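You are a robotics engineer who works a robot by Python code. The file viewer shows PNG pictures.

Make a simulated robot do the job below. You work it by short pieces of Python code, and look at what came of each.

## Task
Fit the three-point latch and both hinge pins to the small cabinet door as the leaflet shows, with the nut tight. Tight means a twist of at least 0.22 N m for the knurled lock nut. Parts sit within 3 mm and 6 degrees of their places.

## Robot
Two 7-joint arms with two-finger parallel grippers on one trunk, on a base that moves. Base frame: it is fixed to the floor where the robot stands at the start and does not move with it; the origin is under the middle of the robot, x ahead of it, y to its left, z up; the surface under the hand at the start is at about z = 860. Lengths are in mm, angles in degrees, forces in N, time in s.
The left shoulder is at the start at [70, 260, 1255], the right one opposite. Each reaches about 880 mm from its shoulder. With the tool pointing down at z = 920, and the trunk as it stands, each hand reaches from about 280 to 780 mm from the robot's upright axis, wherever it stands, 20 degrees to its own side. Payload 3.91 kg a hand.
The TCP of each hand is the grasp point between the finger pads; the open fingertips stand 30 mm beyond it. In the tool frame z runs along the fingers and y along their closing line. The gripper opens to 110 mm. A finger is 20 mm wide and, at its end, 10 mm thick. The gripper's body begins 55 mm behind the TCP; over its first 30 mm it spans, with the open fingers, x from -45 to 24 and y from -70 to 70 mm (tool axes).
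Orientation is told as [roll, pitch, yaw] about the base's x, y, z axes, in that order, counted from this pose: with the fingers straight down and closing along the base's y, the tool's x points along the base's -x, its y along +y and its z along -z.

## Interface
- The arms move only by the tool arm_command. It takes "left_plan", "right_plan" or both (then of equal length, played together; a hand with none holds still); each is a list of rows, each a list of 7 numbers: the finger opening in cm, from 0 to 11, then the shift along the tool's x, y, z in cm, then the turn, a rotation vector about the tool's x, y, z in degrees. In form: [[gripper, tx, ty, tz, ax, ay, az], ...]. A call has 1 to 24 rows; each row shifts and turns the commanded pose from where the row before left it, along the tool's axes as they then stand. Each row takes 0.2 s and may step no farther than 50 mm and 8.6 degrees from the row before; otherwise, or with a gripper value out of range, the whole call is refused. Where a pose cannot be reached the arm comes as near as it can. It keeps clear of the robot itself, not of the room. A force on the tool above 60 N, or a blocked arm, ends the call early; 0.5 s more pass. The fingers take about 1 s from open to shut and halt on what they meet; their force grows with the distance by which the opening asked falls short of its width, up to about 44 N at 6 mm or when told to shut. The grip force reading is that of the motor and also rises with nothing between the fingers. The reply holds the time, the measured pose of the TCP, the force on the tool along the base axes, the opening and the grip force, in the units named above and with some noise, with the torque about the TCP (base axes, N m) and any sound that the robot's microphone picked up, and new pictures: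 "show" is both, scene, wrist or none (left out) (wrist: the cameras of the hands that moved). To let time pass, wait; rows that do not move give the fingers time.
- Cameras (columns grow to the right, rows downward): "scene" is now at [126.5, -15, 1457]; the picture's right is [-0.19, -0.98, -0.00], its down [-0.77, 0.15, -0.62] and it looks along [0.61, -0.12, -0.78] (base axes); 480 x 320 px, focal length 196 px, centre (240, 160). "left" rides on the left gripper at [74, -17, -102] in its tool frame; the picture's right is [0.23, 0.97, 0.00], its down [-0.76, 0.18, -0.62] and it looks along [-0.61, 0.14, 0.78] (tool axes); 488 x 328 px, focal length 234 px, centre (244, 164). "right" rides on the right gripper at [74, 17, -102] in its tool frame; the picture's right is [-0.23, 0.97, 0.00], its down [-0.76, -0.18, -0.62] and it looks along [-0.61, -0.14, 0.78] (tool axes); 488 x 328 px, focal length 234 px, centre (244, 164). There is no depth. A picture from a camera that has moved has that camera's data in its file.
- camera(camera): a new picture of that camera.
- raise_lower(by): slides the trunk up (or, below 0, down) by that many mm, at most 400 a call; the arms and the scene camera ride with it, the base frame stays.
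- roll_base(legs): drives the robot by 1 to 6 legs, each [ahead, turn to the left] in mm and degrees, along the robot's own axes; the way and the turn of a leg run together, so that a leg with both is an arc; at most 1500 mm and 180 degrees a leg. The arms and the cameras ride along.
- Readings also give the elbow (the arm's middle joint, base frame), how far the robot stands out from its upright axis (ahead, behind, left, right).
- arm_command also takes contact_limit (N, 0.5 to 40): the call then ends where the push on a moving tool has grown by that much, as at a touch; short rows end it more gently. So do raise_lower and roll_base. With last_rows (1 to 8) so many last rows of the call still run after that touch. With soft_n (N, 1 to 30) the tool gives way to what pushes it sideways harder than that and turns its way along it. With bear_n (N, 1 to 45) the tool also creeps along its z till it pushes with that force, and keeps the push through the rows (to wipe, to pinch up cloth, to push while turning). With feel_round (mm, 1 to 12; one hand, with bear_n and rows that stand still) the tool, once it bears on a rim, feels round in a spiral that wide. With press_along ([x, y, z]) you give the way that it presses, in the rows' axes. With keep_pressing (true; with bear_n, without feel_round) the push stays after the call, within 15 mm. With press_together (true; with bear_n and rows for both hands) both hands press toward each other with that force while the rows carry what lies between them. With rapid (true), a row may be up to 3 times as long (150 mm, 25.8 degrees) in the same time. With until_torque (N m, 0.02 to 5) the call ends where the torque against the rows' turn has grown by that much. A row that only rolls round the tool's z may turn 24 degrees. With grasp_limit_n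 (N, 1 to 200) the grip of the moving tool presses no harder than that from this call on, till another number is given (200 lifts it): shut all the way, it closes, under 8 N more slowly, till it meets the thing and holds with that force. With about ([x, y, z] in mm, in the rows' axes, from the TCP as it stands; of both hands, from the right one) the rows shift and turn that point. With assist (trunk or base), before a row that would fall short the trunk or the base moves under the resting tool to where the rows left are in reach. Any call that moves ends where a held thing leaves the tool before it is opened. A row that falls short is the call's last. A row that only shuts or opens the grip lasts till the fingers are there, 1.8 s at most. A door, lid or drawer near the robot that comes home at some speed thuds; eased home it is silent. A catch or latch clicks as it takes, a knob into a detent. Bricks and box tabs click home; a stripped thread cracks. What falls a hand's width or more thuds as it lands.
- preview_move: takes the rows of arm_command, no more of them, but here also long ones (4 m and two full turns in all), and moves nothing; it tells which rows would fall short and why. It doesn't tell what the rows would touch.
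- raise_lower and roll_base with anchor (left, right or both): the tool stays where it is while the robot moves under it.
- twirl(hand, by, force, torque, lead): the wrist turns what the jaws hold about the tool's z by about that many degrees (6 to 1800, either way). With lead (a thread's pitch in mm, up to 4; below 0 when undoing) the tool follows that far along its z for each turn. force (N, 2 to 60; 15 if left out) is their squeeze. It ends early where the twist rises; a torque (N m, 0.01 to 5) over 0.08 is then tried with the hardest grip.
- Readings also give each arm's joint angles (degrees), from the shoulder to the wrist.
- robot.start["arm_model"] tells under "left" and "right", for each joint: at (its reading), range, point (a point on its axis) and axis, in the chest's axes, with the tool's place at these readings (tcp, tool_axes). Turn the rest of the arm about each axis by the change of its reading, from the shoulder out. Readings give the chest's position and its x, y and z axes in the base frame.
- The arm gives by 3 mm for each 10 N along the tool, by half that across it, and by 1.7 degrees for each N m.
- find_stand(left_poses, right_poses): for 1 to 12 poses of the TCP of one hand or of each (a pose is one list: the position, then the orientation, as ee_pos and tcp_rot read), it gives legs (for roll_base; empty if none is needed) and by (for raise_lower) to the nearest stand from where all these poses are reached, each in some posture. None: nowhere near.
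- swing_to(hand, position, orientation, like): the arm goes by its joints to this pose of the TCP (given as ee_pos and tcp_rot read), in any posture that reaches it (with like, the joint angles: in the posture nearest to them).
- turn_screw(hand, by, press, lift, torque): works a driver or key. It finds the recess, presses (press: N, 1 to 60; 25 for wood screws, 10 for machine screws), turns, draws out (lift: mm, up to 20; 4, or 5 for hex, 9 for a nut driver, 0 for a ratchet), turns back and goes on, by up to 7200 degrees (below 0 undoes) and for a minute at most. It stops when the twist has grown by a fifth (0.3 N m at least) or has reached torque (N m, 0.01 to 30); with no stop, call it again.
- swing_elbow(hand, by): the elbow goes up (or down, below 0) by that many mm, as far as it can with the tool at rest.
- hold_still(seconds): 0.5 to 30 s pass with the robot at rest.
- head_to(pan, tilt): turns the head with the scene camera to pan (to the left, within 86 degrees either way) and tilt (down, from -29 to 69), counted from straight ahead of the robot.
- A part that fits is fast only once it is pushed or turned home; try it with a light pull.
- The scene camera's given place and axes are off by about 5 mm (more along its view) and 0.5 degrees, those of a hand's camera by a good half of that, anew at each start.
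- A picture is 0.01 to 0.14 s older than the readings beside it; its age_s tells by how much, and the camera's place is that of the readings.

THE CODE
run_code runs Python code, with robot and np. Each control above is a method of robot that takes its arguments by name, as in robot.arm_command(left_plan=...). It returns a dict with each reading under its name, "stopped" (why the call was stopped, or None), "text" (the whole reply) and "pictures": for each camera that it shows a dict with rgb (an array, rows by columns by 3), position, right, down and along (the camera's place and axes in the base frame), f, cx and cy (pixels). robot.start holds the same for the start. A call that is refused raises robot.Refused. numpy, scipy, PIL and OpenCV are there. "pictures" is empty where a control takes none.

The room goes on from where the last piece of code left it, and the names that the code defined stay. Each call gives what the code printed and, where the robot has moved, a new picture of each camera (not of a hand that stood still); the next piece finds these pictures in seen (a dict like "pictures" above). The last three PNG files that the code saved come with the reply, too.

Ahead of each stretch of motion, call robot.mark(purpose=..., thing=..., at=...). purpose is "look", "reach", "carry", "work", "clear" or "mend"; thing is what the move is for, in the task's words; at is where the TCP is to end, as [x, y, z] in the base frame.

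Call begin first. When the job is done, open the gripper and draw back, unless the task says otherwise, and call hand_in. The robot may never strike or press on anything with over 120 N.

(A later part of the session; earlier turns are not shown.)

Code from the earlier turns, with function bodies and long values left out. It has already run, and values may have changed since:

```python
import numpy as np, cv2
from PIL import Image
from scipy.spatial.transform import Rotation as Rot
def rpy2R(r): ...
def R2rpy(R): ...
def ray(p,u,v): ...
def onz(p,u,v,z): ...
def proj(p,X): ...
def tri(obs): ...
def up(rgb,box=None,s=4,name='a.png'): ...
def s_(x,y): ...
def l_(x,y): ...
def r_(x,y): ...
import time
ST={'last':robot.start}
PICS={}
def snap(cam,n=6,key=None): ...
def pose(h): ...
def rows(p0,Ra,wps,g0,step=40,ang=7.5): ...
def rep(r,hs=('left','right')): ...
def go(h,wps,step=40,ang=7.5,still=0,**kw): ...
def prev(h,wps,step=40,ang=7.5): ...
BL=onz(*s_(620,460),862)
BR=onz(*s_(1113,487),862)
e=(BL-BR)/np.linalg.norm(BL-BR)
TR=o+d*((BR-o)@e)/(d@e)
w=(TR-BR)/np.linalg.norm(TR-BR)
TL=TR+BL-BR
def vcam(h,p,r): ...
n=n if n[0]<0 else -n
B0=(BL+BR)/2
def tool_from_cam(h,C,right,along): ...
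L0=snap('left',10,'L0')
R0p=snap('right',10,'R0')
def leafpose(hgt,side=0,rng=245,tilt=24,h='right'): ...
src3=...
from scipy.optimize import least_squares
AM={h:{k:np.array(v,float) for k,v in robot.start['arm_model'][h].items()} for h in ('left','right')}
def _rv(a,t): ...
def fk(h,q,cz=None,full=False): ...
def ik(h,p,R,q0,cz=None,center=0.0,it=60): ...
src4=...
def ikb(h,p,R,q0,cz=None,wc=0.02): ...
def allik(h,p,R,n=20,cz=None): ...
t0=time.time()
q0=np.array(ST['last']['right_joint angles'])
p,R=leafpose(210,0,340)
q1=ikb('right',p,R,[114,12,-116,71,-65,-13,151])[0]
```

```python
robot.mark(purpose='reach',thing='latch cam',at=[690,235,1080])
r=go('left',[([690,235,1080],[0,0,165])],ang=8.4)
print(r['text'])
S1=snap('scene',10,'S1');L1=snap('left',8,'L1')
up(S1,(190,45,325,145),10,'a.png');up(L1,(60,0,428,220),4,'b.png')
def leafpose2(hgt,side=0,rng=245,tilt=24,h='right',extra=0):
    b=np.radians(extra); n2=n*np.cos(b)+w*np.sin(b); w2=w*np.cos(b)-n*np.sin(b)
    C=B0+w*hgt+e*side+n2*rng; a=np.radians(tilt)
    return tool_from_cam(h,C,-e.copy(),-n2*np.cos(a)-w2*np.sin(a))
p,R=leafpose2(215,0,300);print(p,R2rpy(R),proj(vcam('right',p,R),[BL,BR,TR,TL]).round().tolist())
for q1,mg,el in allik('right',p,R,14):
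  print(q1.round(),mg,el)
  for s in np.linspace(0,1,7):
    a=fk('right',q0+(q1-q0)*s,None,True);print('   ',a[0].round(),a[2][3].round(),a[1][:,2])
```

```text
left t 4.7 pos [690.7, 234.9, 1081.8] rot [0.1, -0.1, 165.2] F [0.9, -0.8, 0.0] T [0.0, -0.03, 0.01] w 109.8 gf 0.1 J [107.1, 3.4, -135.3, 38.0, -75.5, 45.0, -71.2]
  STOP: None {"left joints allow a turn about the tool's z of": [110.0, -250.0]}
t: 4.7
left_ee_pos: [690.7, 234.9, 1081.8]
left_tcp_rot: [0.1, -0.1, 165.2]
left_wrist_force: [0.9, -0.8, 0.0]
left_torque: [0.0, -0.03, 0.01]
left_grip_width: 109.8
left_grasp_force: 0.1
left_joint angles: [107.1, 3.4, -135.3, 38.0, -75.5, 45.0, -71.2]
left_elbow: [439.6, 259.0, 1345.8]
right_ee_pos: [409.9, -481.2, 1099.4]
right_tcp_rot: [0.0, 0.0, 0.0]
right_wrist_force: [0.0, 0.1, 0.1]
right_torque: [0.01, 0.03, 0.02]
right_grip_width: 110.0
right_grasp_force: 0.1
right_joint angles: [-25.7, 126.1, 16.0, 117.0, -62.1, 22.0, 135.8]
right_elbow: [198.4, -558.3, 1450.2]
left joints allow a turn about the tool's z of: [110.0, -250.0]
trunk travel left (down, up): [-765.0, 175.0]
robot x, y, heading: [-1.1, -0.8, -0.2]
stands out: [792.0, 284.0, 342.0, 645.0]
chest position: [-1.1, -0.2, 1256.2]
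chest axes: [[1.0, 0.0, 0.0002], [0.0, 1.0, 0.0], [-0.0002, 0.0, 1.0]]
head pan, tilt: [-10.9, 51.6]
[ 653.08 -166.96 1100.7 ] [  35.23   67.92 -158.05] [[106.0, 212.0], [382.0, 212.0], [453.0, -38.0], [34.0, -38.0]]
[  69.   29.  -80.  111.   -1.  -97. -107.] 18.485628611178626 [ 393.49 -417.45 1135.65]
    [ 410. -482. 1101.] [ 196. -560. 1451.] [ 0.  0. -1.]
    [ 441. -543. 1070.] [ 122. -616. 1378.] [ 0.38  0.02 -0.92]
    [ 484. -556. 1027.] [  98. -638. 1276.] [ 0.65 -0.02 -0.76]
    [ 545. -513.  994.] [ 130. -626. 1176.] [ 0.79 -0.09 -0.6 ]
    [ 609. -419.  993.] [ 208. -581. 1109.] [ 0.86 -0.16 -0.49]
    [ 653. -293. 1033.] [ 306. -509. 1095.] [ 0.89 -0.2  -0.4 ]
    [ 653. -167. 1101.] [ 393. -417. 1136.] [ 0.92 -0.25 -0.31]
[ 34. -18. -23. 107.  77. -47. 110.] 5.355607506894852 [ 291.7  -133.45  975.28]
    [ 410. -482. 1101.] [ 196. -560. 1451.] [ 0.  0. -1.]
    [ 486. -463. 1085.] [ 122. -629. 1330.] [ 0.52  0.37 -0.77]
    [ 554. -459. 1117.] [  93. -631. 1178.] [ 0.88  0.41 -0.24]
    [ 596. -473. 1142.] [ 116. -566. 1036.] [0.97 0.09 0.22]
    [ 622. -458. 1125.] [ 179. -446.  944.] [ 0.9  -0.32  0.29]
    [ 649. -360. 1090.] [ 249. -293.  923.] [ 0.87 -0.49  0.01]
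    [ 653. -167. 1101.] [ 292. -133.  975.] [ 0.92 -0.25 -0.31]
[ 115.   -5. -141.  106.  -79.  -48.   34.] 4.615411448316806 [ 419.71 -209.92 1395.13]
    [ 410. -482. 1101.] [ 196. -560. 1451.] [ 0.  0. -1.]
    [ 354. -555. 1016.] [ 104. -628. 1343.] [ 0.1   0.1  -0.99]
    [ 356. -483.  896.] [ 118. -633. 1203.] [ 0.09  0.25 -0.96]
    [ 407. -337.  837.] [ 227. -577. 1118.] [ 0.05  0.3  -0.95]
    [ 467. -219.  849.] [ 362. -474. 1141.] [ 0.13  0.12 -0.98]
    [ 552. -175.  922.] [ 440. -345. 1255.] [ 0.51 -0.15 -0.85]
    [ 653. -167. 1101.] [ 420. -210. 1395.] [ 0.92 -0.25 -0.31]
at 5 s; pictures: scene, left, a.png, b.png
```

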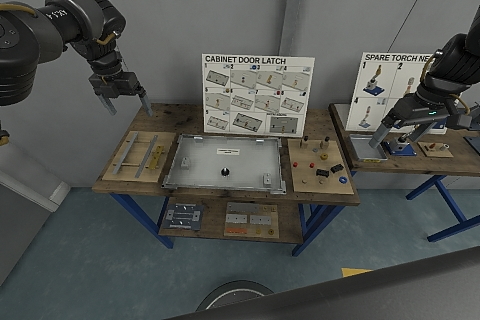

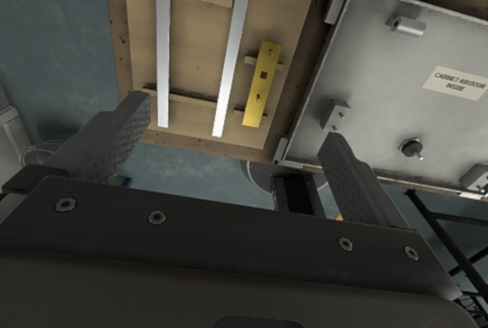

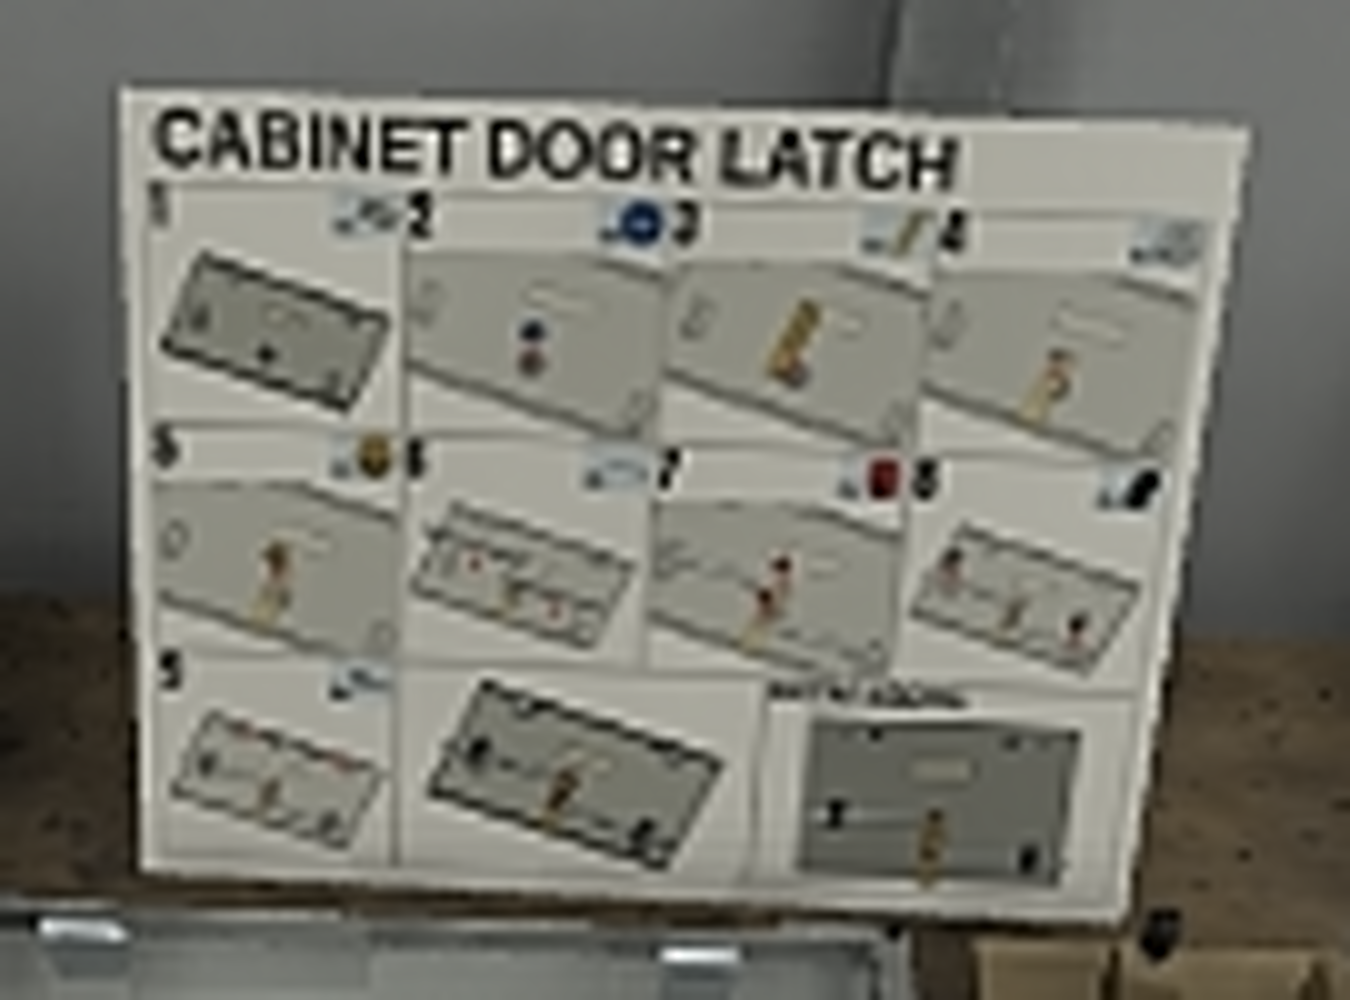

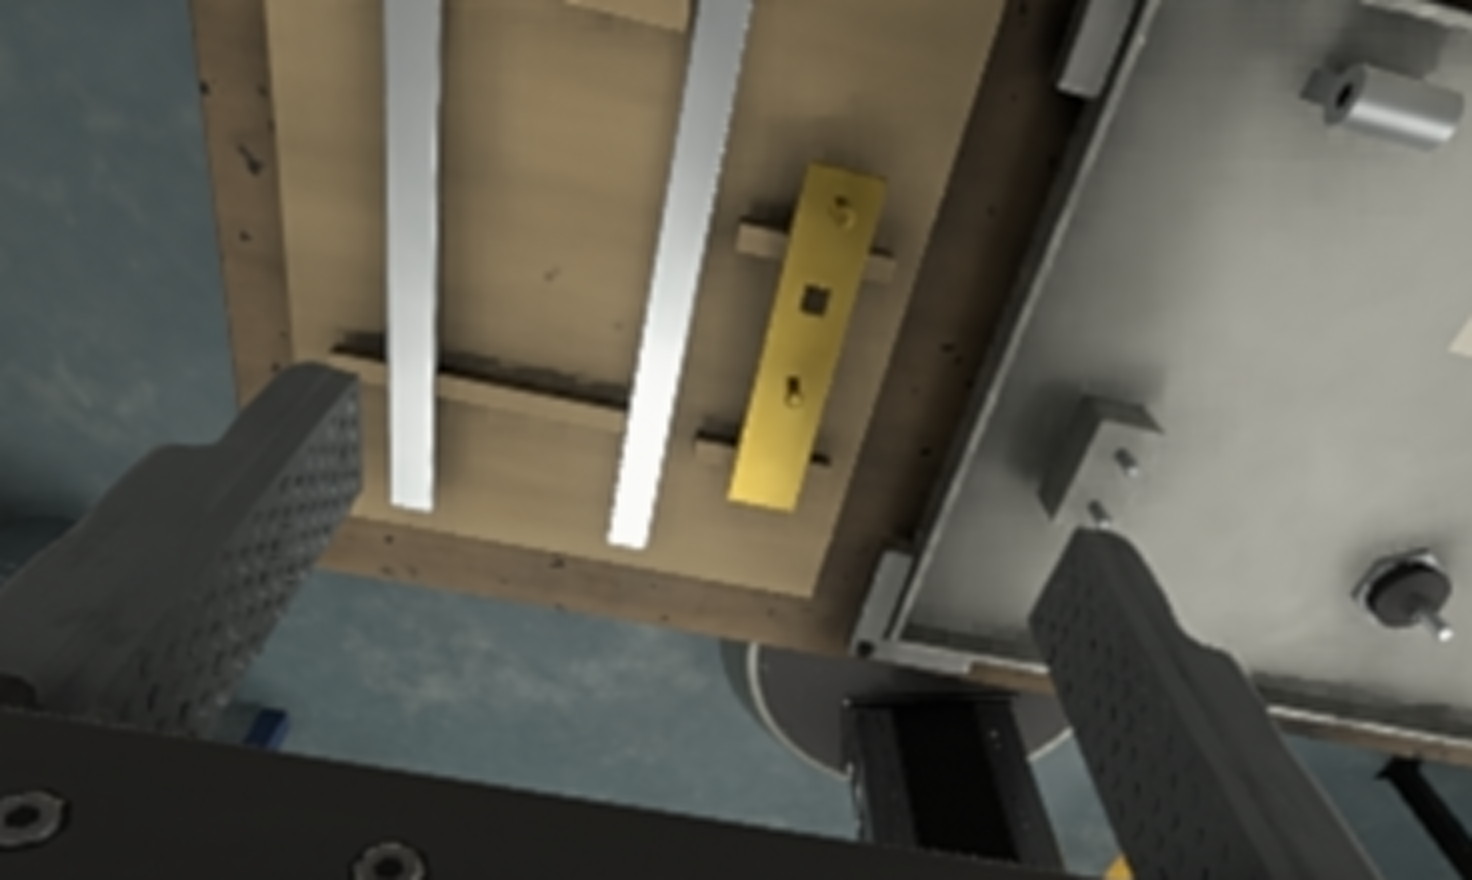

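```python
def leafpose3(hgt,side,rng,az,el,roll,tilt=22,h='right'):
    T=B0+w*hgt+e*side
    d=n*np.cos(np.radians(az))-e*np.sin(np.radians(az)); d=d*np.cos(np.radians(el))+w*np.sin(np.radians(el))
    C=T+d*rng; rt=e-d*(e@d); rt/=np.linalg.norm(rt); rt=Rot.from_rotvec(-d*roll,degrees=True).apply(rt); dn=np.cross(-d,rt); a=np.radians(tilt)
    return tool_from_cam(h,C,rt,-d*np.cos(a)+dn*np.sin(a))
qs=[114,12,-116,71,-65,-13,151]
pan=[B0+w*45+e*160,B0+w*45+e*25,B0+w*40-e*135,B0+w*130-e*155,B0+w*130-e*50,B0+w*130+e*50]
for a in [(45,-10,260,0,15,0,26),(45,-10,260,15,15,0,26),(45,-20,250,15,25,0,26),(45,-20,250,15,25,-10,26),(45,-20,250,15,25,10,26),(45,-20,240,8,30,-10,26)]:
    p,R=leafpose3(*a);q,er,mg,el=ikb('right',p,R,qs)
    print(a,p.round(),R2rpy(R).round(),q.round(),round(er,1),round(mg),'clear',[round((p+R@np.array([0,s*65,30])-B0)@n) for s in (-1,1)],proj(vcam('right',p,R),pan).round().tolist())
print(ikb('right',[560,-300,1100],[-5,-10,15],qs))
```

```text
(45, -10, 260, 0, 15, 0, 26) [ 679. -184. 1041.] [ -7. -29.  -0.] [ 105.   16. -114.   83.  -68.  -13.  159.] 0.0 13 clear [92, 106] [[414.0, 50.0], [279.0, 50.0], [118.0, 44.0], [108.0, 135.0], [206.0, 135.0], [300.0, 135.0]]
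(45, -10, 260, 15, 15, 0, 26) [ 673. -220. 1038.] [  5. -32.   3.] [ 102.   32. -109.   92.  -56.  -14.  144.] 0.0 28 clear [73, 117] [[386.0, 50.0], [277.0, 50.0], [105.0, 44.0], [99.0, 148.0], [212.0, 138.0], [301.0, 131.0]]
(45, -20, 250, 15, 25, 0, 26) [ 701. -233. 1038.] [  7. -22.   2.] [ 104.   26. -113.   75.  -56.    5.  139.] 0.0 28 clear [49, 94] [[400.0, 50.0], [288.0, 50.0], [113.0, 44.0], [99.0, 151.0], [222.0, 141.0], [319.0, 133.0]]
(45, -20, 250, 15, 25, -10, 26) [ 702. -224. 1039.] [  1. -22.  12.] [ 105.   24. -116.   75.  -56.    5.  131.] 0.0 28 clear [47, 100] [[390.0, 78.0], [286.0, 58.0], [110.0, 17.0], [77.0, 125.0], [208.0, 136.0], [303.0, 144.0]]
(45, -20, 250, 15, 25, 10, 26) [ 699. -241. 1036.] [ 13. -21.  -9.] [ 101.   30. -108.   76.  -57.    3.  145.] 0.0 27 clear [53, 88] [[406.0, 18.0], [288.0, 41.0], [119.0, 69.0], [122.0, 172.0], [237.0, 143.0], [333.0, 119.0]]
(45, -20, 240, 8, 30, -10, 26) [ 720. -212. 1034.] [ -2. -16.  10.] [ 104.   13. -121.   58.  -61.   15.  130.] 0.0 23 clear [38, 81] [[410.0, 82.0], [290.0, 59.0], [109.0, 17.0], [67.0, 120.0], [201.0, 137.0], [308.0, 150.0]]
(array([ 124.48,   34.42, -126.65,  104.72,  -65.4 ,   12.17,  141.91]), np.float64(0.0022339524100571957), np.float64(18.59508929317944), array([ 349.2 , -453.17, 1425.82]))
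at 5 s; pictures: none, as the robot has not moved
```

```python
pl_,Rl_=leafpose3(45,-10,260,15,15,0,26)
qq=ikb('right',[600,-270,1110],[3,-24,5],qs);print(qq)
robot.mark(purpose='look',thing='leaflet',at=[float(x) for x in pl_])
try:
    r=rep(robot.swing_to(hand='right',position=[600,-270,1110],orientation=[3,-24,5],like=[float(x) for x in qq[0]]),'right')
    R1=snap('right',8,'R1');up(R1,(0,0,488,240),3,'a.png')
    prev('right',[(pl_,Rl_)])
except robot.Refused as ex: print('refused',ex)
```

```text
(array([ 119.46,   38.43, -117.9 ,  105.37,  -60.8 ,    0.24,  150.79]), np.float64(0.0034673678630084536), np.float64(21.21071700041489), array([ 349.9 , -473.52, 1397.95]))
right t 9.9 pos [600.4, -270.1, 1109.9] rot [3.0, -23.7, 4.9] F [-1.1, -0.9, 0.8] T [0.05, -0.01, 0.02] w 110.0 gf 0.1 J [117.1, 39.2, -113.6, 104.9, -64.1, -0.5, 149.9]
3 every row is in reach
at 10 s; pictures: scene, right, a.png
```

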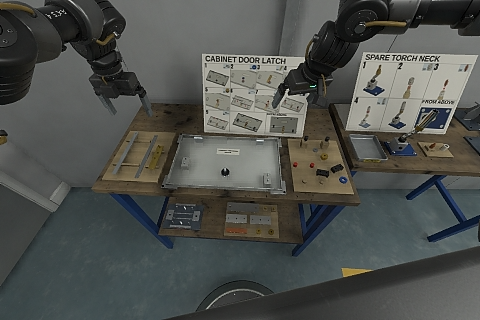

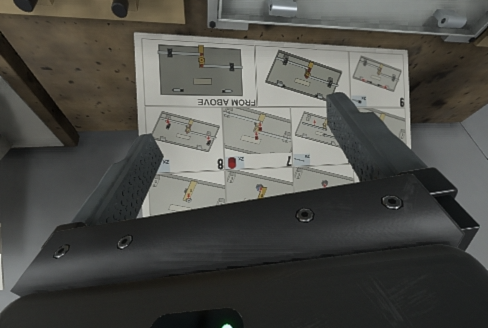

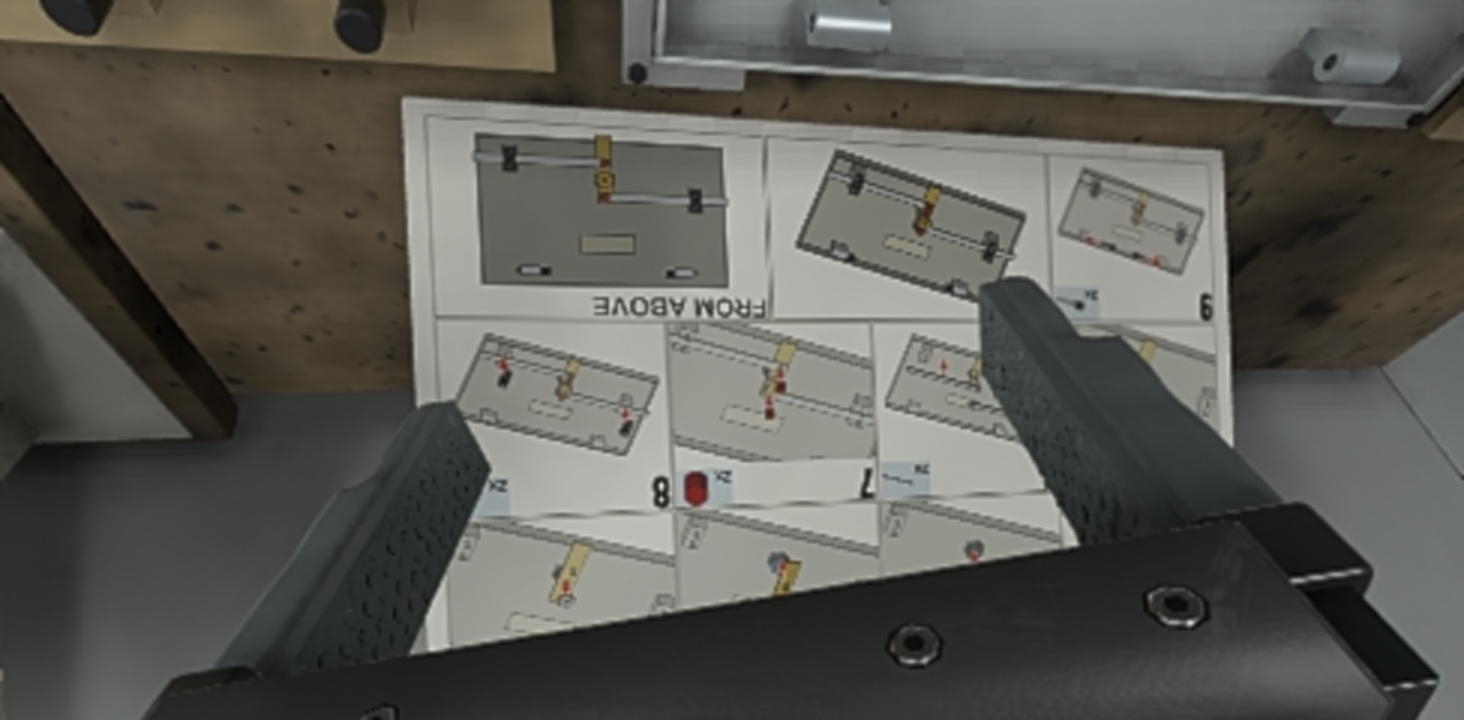

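```python
R1=snap('right',20,'R1')
def upr(p,box,s,name):
    rgb=p['rgb'][box[1]:box[3],box[0]:box[2]][::-1,::-1]
    im=cv2.resize(np.ascontiguousarray(rgb),None,fx=s,fy=s,interpolation=cv2.INTER_LANCZOS4)
    Image.fromarray(np.clip(im*1.25,0,255).astype(np.uint8)).save(name)
upr(R1,(145,35,260,110),12,'a.png');upr(R1,(255,40,415,115),9,'b.png');upr(R1,(140,100,415,220),5,'c.png')
```

```text
at 10 s; pictures: a.png, b.png, c.png
```

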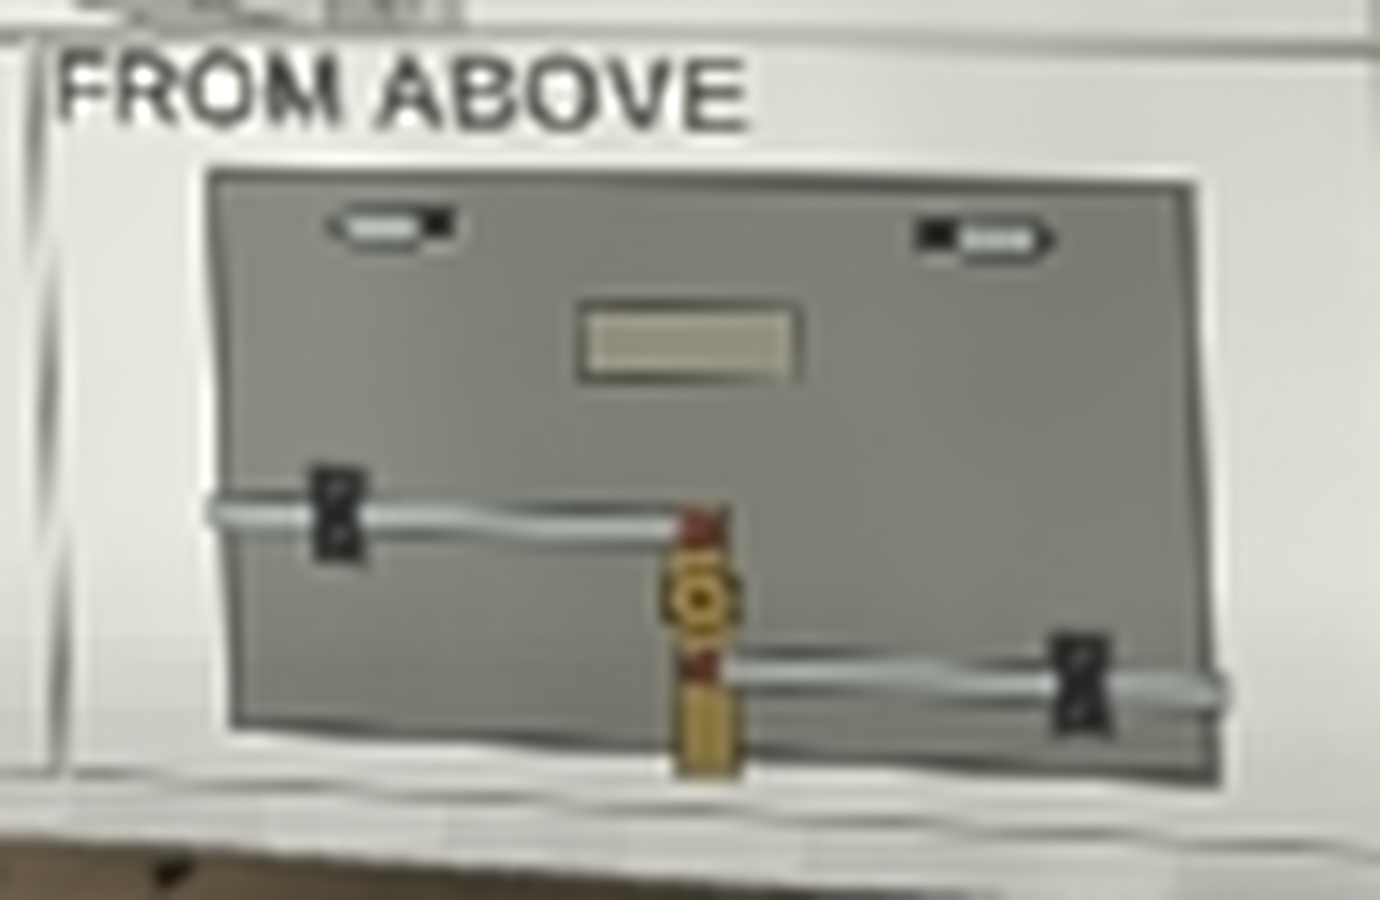

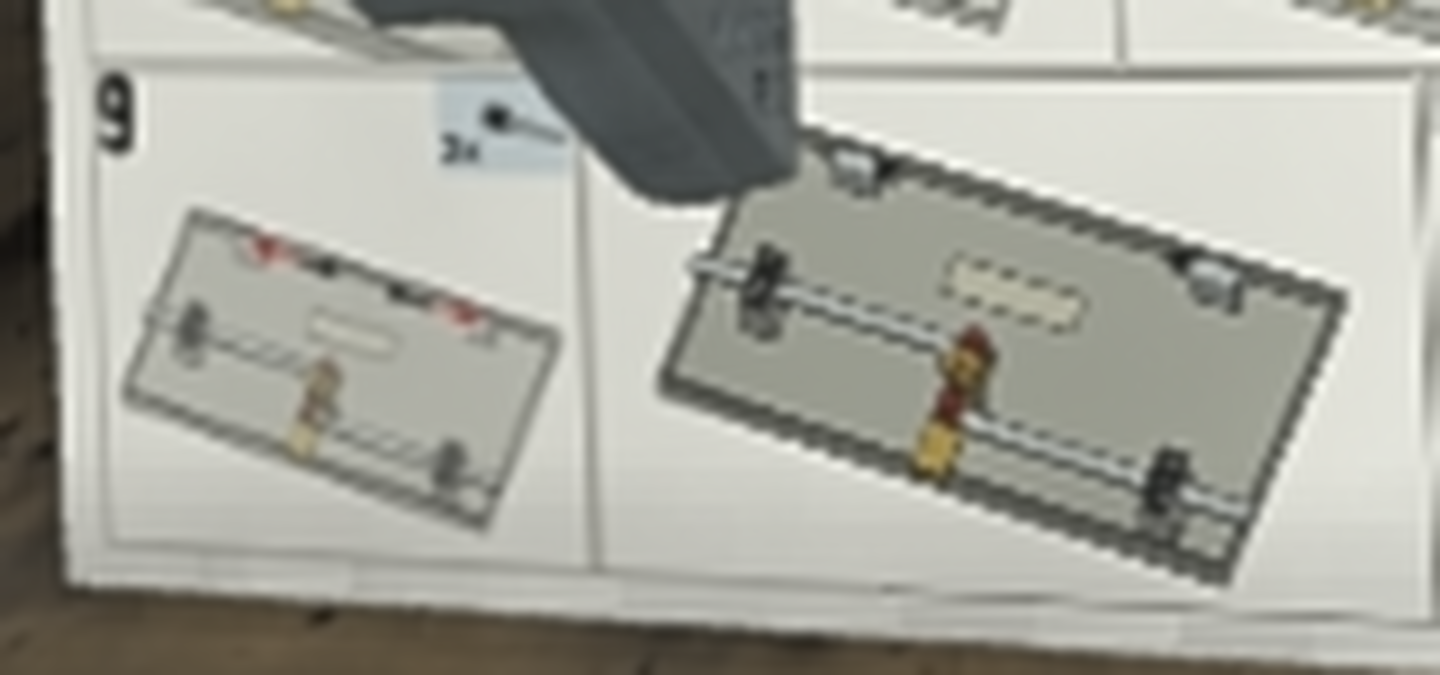

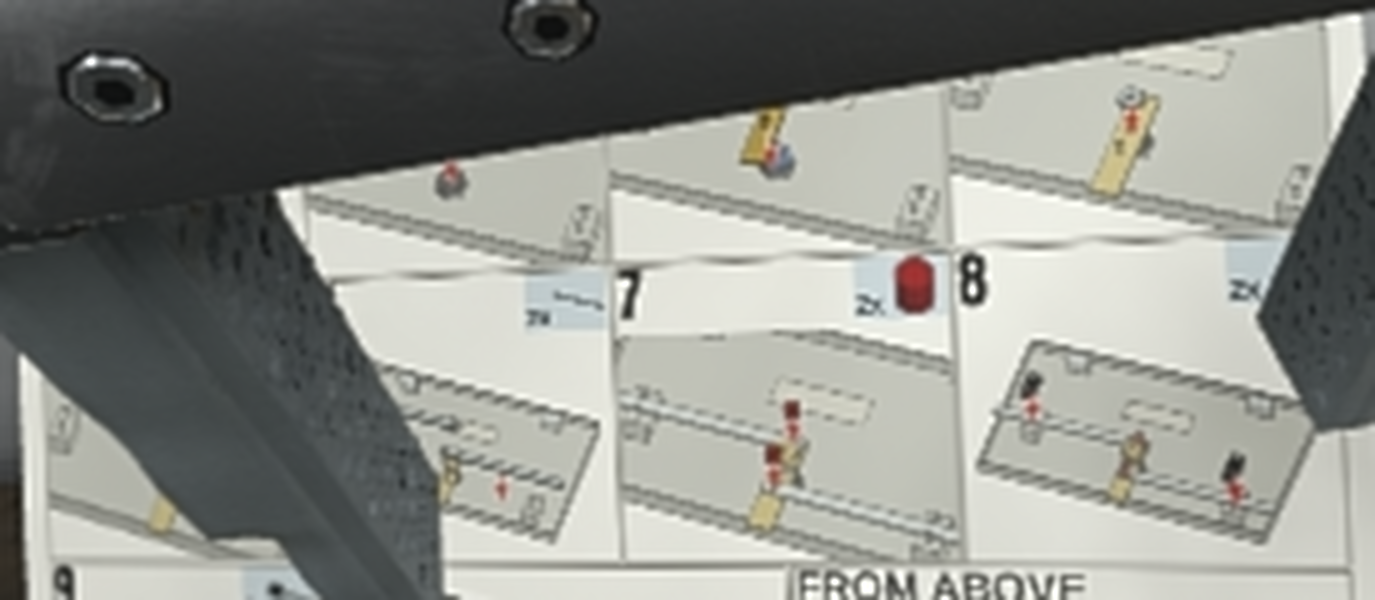

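```python
for k in ('L0','L1','R0','R1'):
    p=PICS[k];R=rpy2R(p['rot']);print(k,R.T@(p['position']-p['tcp']),R.T@p['right']*1000,R.T@p['along']*1000)
prev('right',[([520,-410,1030],[0,0,80]),([440,-443,960],[0,0,160]),([427,-442,900],[0,0,160]),([536,-37,960],[0,0,160],110,150)],ang=20)
robot.mark(purpose='reach',thing='blue spacer',at=[427,-442,900])
r=go('right',[([520,-410,1030],[0,0,80])],ang=8.3)
R2=snap('right',10,'R2');up(R2,(0,0,488,240),3,'a.png')
```

```text
L0 [  72.4  -16.9 -102.7] [227.4 973.8  -0.8] [-606.3  142.2  782.4]
L1 [  73.43  -16.79 -101.56] [228.27 973.59   2.1 ] [-606.36  140.48  782.61]
R0 [  73.1   16.8 -104.5] [-228.1  973.6    1.7] [-606.2 -143.4  782.3]
R1 [  73.1    17.87 -104.47] [-227.45  973.81    0.43] [-609.   -142.54  780.24]
14 every row is in reach
right t 12.4 pos [521.2, -410.7, 1030.7] rot [-0.2, 0.0, 80.1] F [-0.3, 0.6, 0.6] T [-0.01, -0.04, -0.01] w 110.0 gf 0.0 J [116.9, 48.0, -127.8, 99.1, -70.2, 14.5, 57.6]
  STOP: None {"right joints allow a turn about the tool's z of": [110.0, -230.0]}
at 12 s; pictures: scene, right, a.png
```

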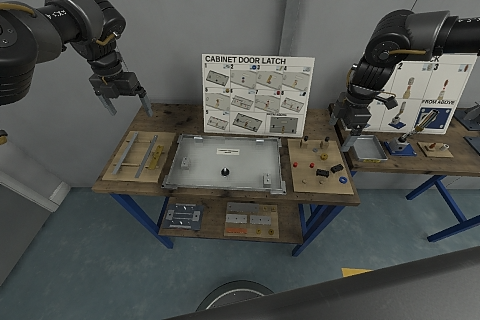

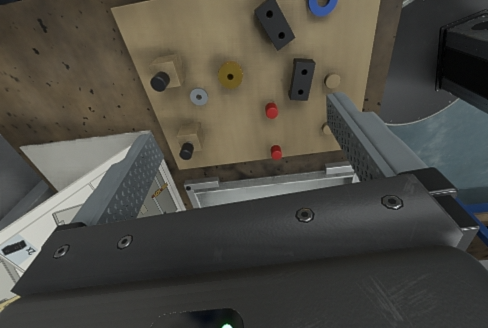

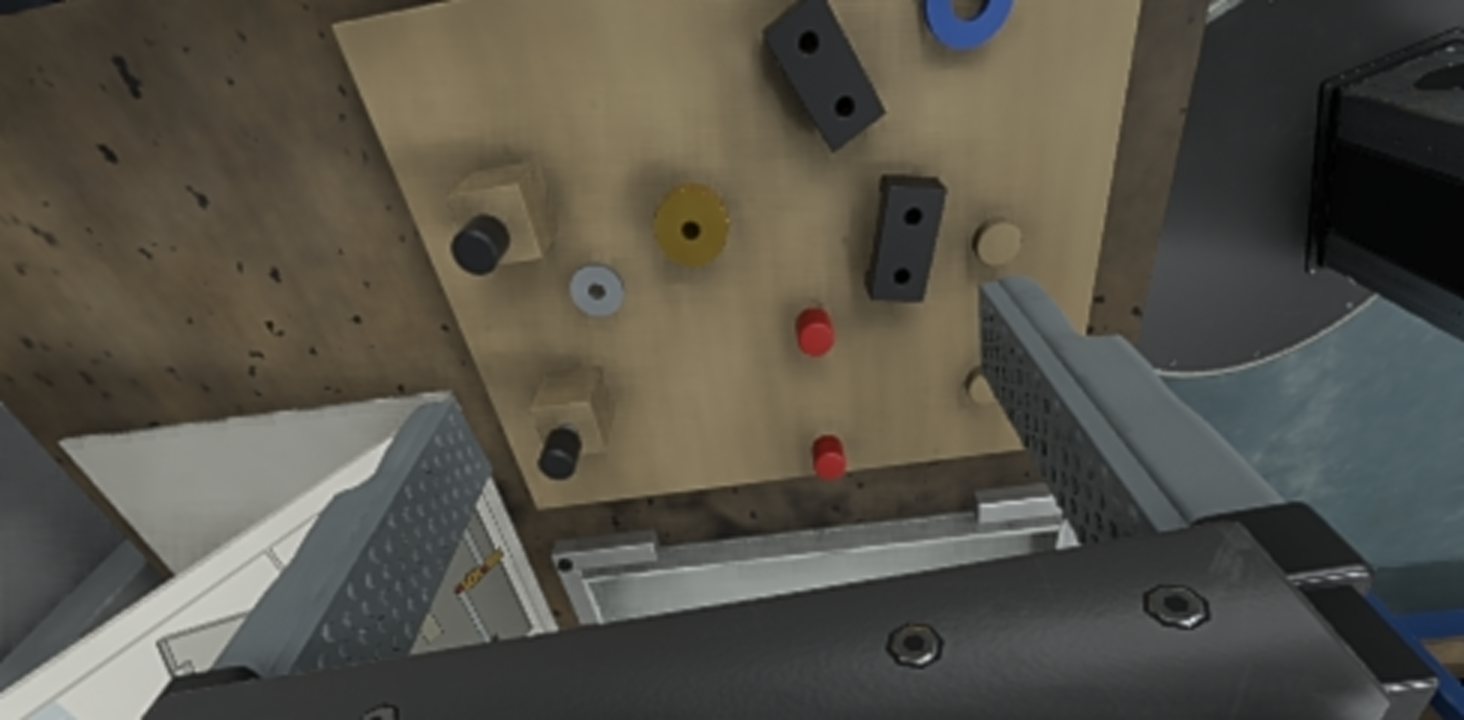

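```python
r=go('right',[([432,-443,960],[0,0,160],46)],ang=8.3)
R3=snap('right',10,'R3');up(R3,(0,0,488,240),3,'a.png')
Lx=snap('left',1);print(Lx['position'],L1['position'],Lx['along']*1000,L1['along']*1000,Lx['tcp'],L1['tcp'])
for k in ('R2','R3'):
    p=PICS[k];R=rpy2R(p['rot']);print(k,R.T@(p['position']-p['tcp']),R.T@p['right']*1000,R.T@p['along']*1000)
S2=snap('scene',10,'S2');print(S2['position'],S2['along'],S1['position'],S1['along'])
up(R2,(140,0,350,175),7,'b.png')
```

```text
right t 14.8 pos [430.5, -442.0, 958.1] rot [-0.3, 0.0, 160.1] F [-0.5, -0.5, 0.4] T [0.0, 0.0, -0.01] w 45.3 gf 0.0 J [111.7, 61.9, -129.0, 114.2, -67.9, 1.4, -20.9]
  STOP: None {"right joints allow a turn about the tool's z of": [190.0, -150.0]}
[ 767.1  231.7 1184.2] [ 766.2  232.5 1183.2] [-624.7   20.3 -780.6] [-623.8   18.1 -781.3] [ 690.9  234.3 1082.4] [ 690.7  234.9 1081.8]
R2 [  71.74   18.69 -102.67] [-226.29  974.12    2.2 ] [-606.63 -142.64  782.1 ]
R3 [  73.49   17.09 -104.29] [-228.61  973.44   -2.6 ] [-605.19 -140.01  783.64]
[ 126.5  -15.2 1457.7] [ 0.61 -0.12 -0.78] [ 126.1  -14.6 1457.7] [ 0.61 -0.12 -0.78]
at 15 s; pictures: scene, right, a.png, b.png
```

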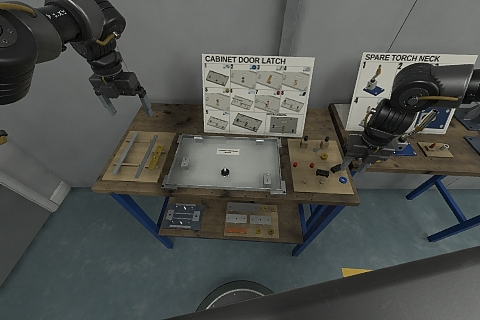

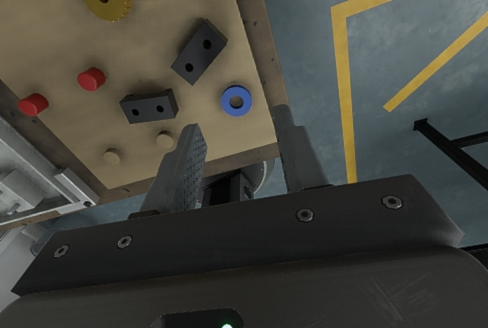

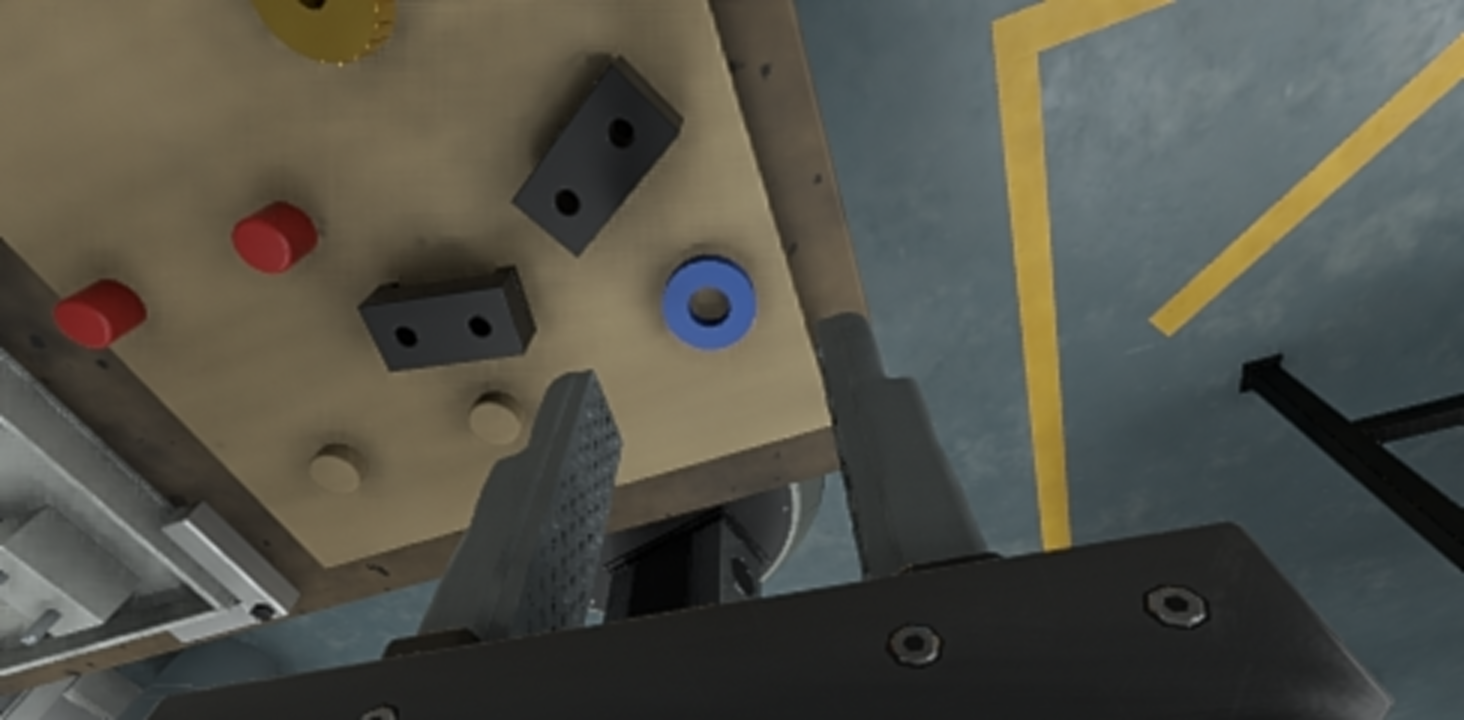

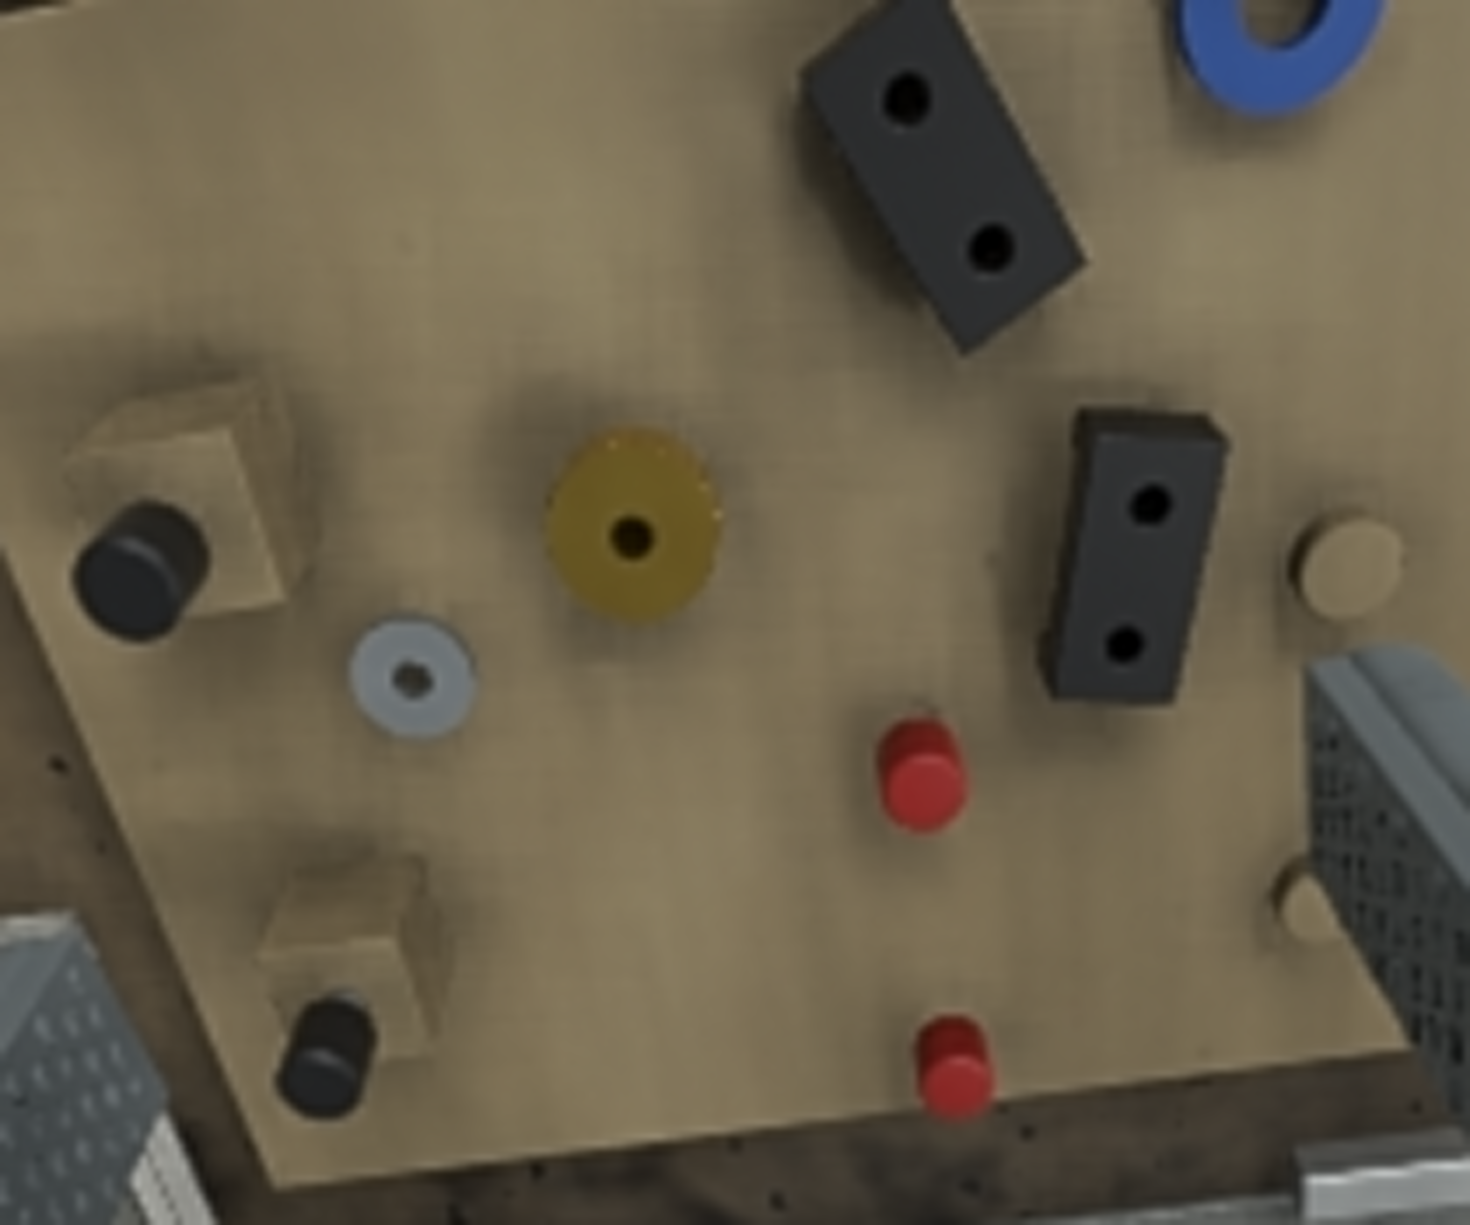

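```python
Lx=snap('left',10,'L1b')
def gray(p): return cv2.cvtColor(np.asarray(p['rgb'],np.float32),cv2.COLOR_RGB2GRAY)
for (u,v) in [(264,75),(410,25),(412,149),(218,130)]:
    X=onz(L1,u,v,880);print(proj(Lx,X)-[u,v],end=' ')
    a=gray(L1)[v-14:v+14,u-14:u+14];b=gray(Lx)[v-14:v+14,u-14:u+14]
    W=np.eye(2,3,dtype=np.float32);cc,W=cv2.findTransformECC(a,b,W,cv2.MOTION_TRANSLATION,(3,100,1e-6),None,1);print(W[:,2])
def tile(items,name,s=8,cols=3,gain=1.0):
    ims=[]
    for p,(u,v),hw in items:
        rgb=np.pad(np.asarray(p['rgb'],np.float32),((80,80),(80,80),(0,0)))
        u,v=int(round(u)),int(round(v))
        im=cv2.resize(rgb[v-hw+80:v+hw+80,u-hw+80:u+hw+80],(480,480),interpolation=cv2.INTER_CUBIC)
        im=np.ascontiguousarray(np.clip(im*gain,0,255).astype(np.uint8));sc=240/hw
        for x in range(u-hw,u+hw+1):
            if x%5==0: cv2.line(im,(int((x-u+hw)*sc),0),(int((x-u+hw)*sc),6),(255,255,0),1)
            if x%10==0: cv2.putText(im,str(x),(int((x-u+hw)*sc)-12,18),0,0.4,(255,255,0),1)
        for y in range(v-hw,v+hw+1):
            if y%5==0: cv2.line(im,(0,int((y-v+hw)*sc)),(6,int((y-v+hw)*sc)),(255,255,0),1)
            if y%10==0: cv2.putText(im,str(y),(8,int((y-v+hw)*sc)+4),0,0.4,(255,255,0),1)
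        ims.append(im)
    while len(ims)%cols: ims.append(np.zeros_like(ims[0]))
    Image.fromarray(np.vstack([np.hstack(ims[i:i+cols]) for i in range(0,len(ims),cols)])).save(name)
tile([(R2,(145,150),30),(R2,(345,115),30),(R3,(195,140),30),(R3,(285,125),30),(L1,(135,110),30),(L1,(335,150),30)],'a.png',gain=1.4)
tile([(R1,(145,150),30),(R1,(345,115),30),(R0p,(145,150),30),(R0p,(345,115),30),(L0,(135,110),30),(L0,(335,150),30)],'b.png',gain=1.4)
print(open('now.json').read()[:1500])
```

```text
[-0.42  0.1 ] [-0.22  0.29]
[-1.03 -0.22] [ 0.06 -0.13]
[-0.37 -0.63] [0.36 0.01]
[-0.01 -0.01] [-0.01  0.3 ]
{"scene": "pics/129_scene", "right": "pics/129_right", "left": "pics/129_left"}
at 15 s; pictures: a.png, b.png
```

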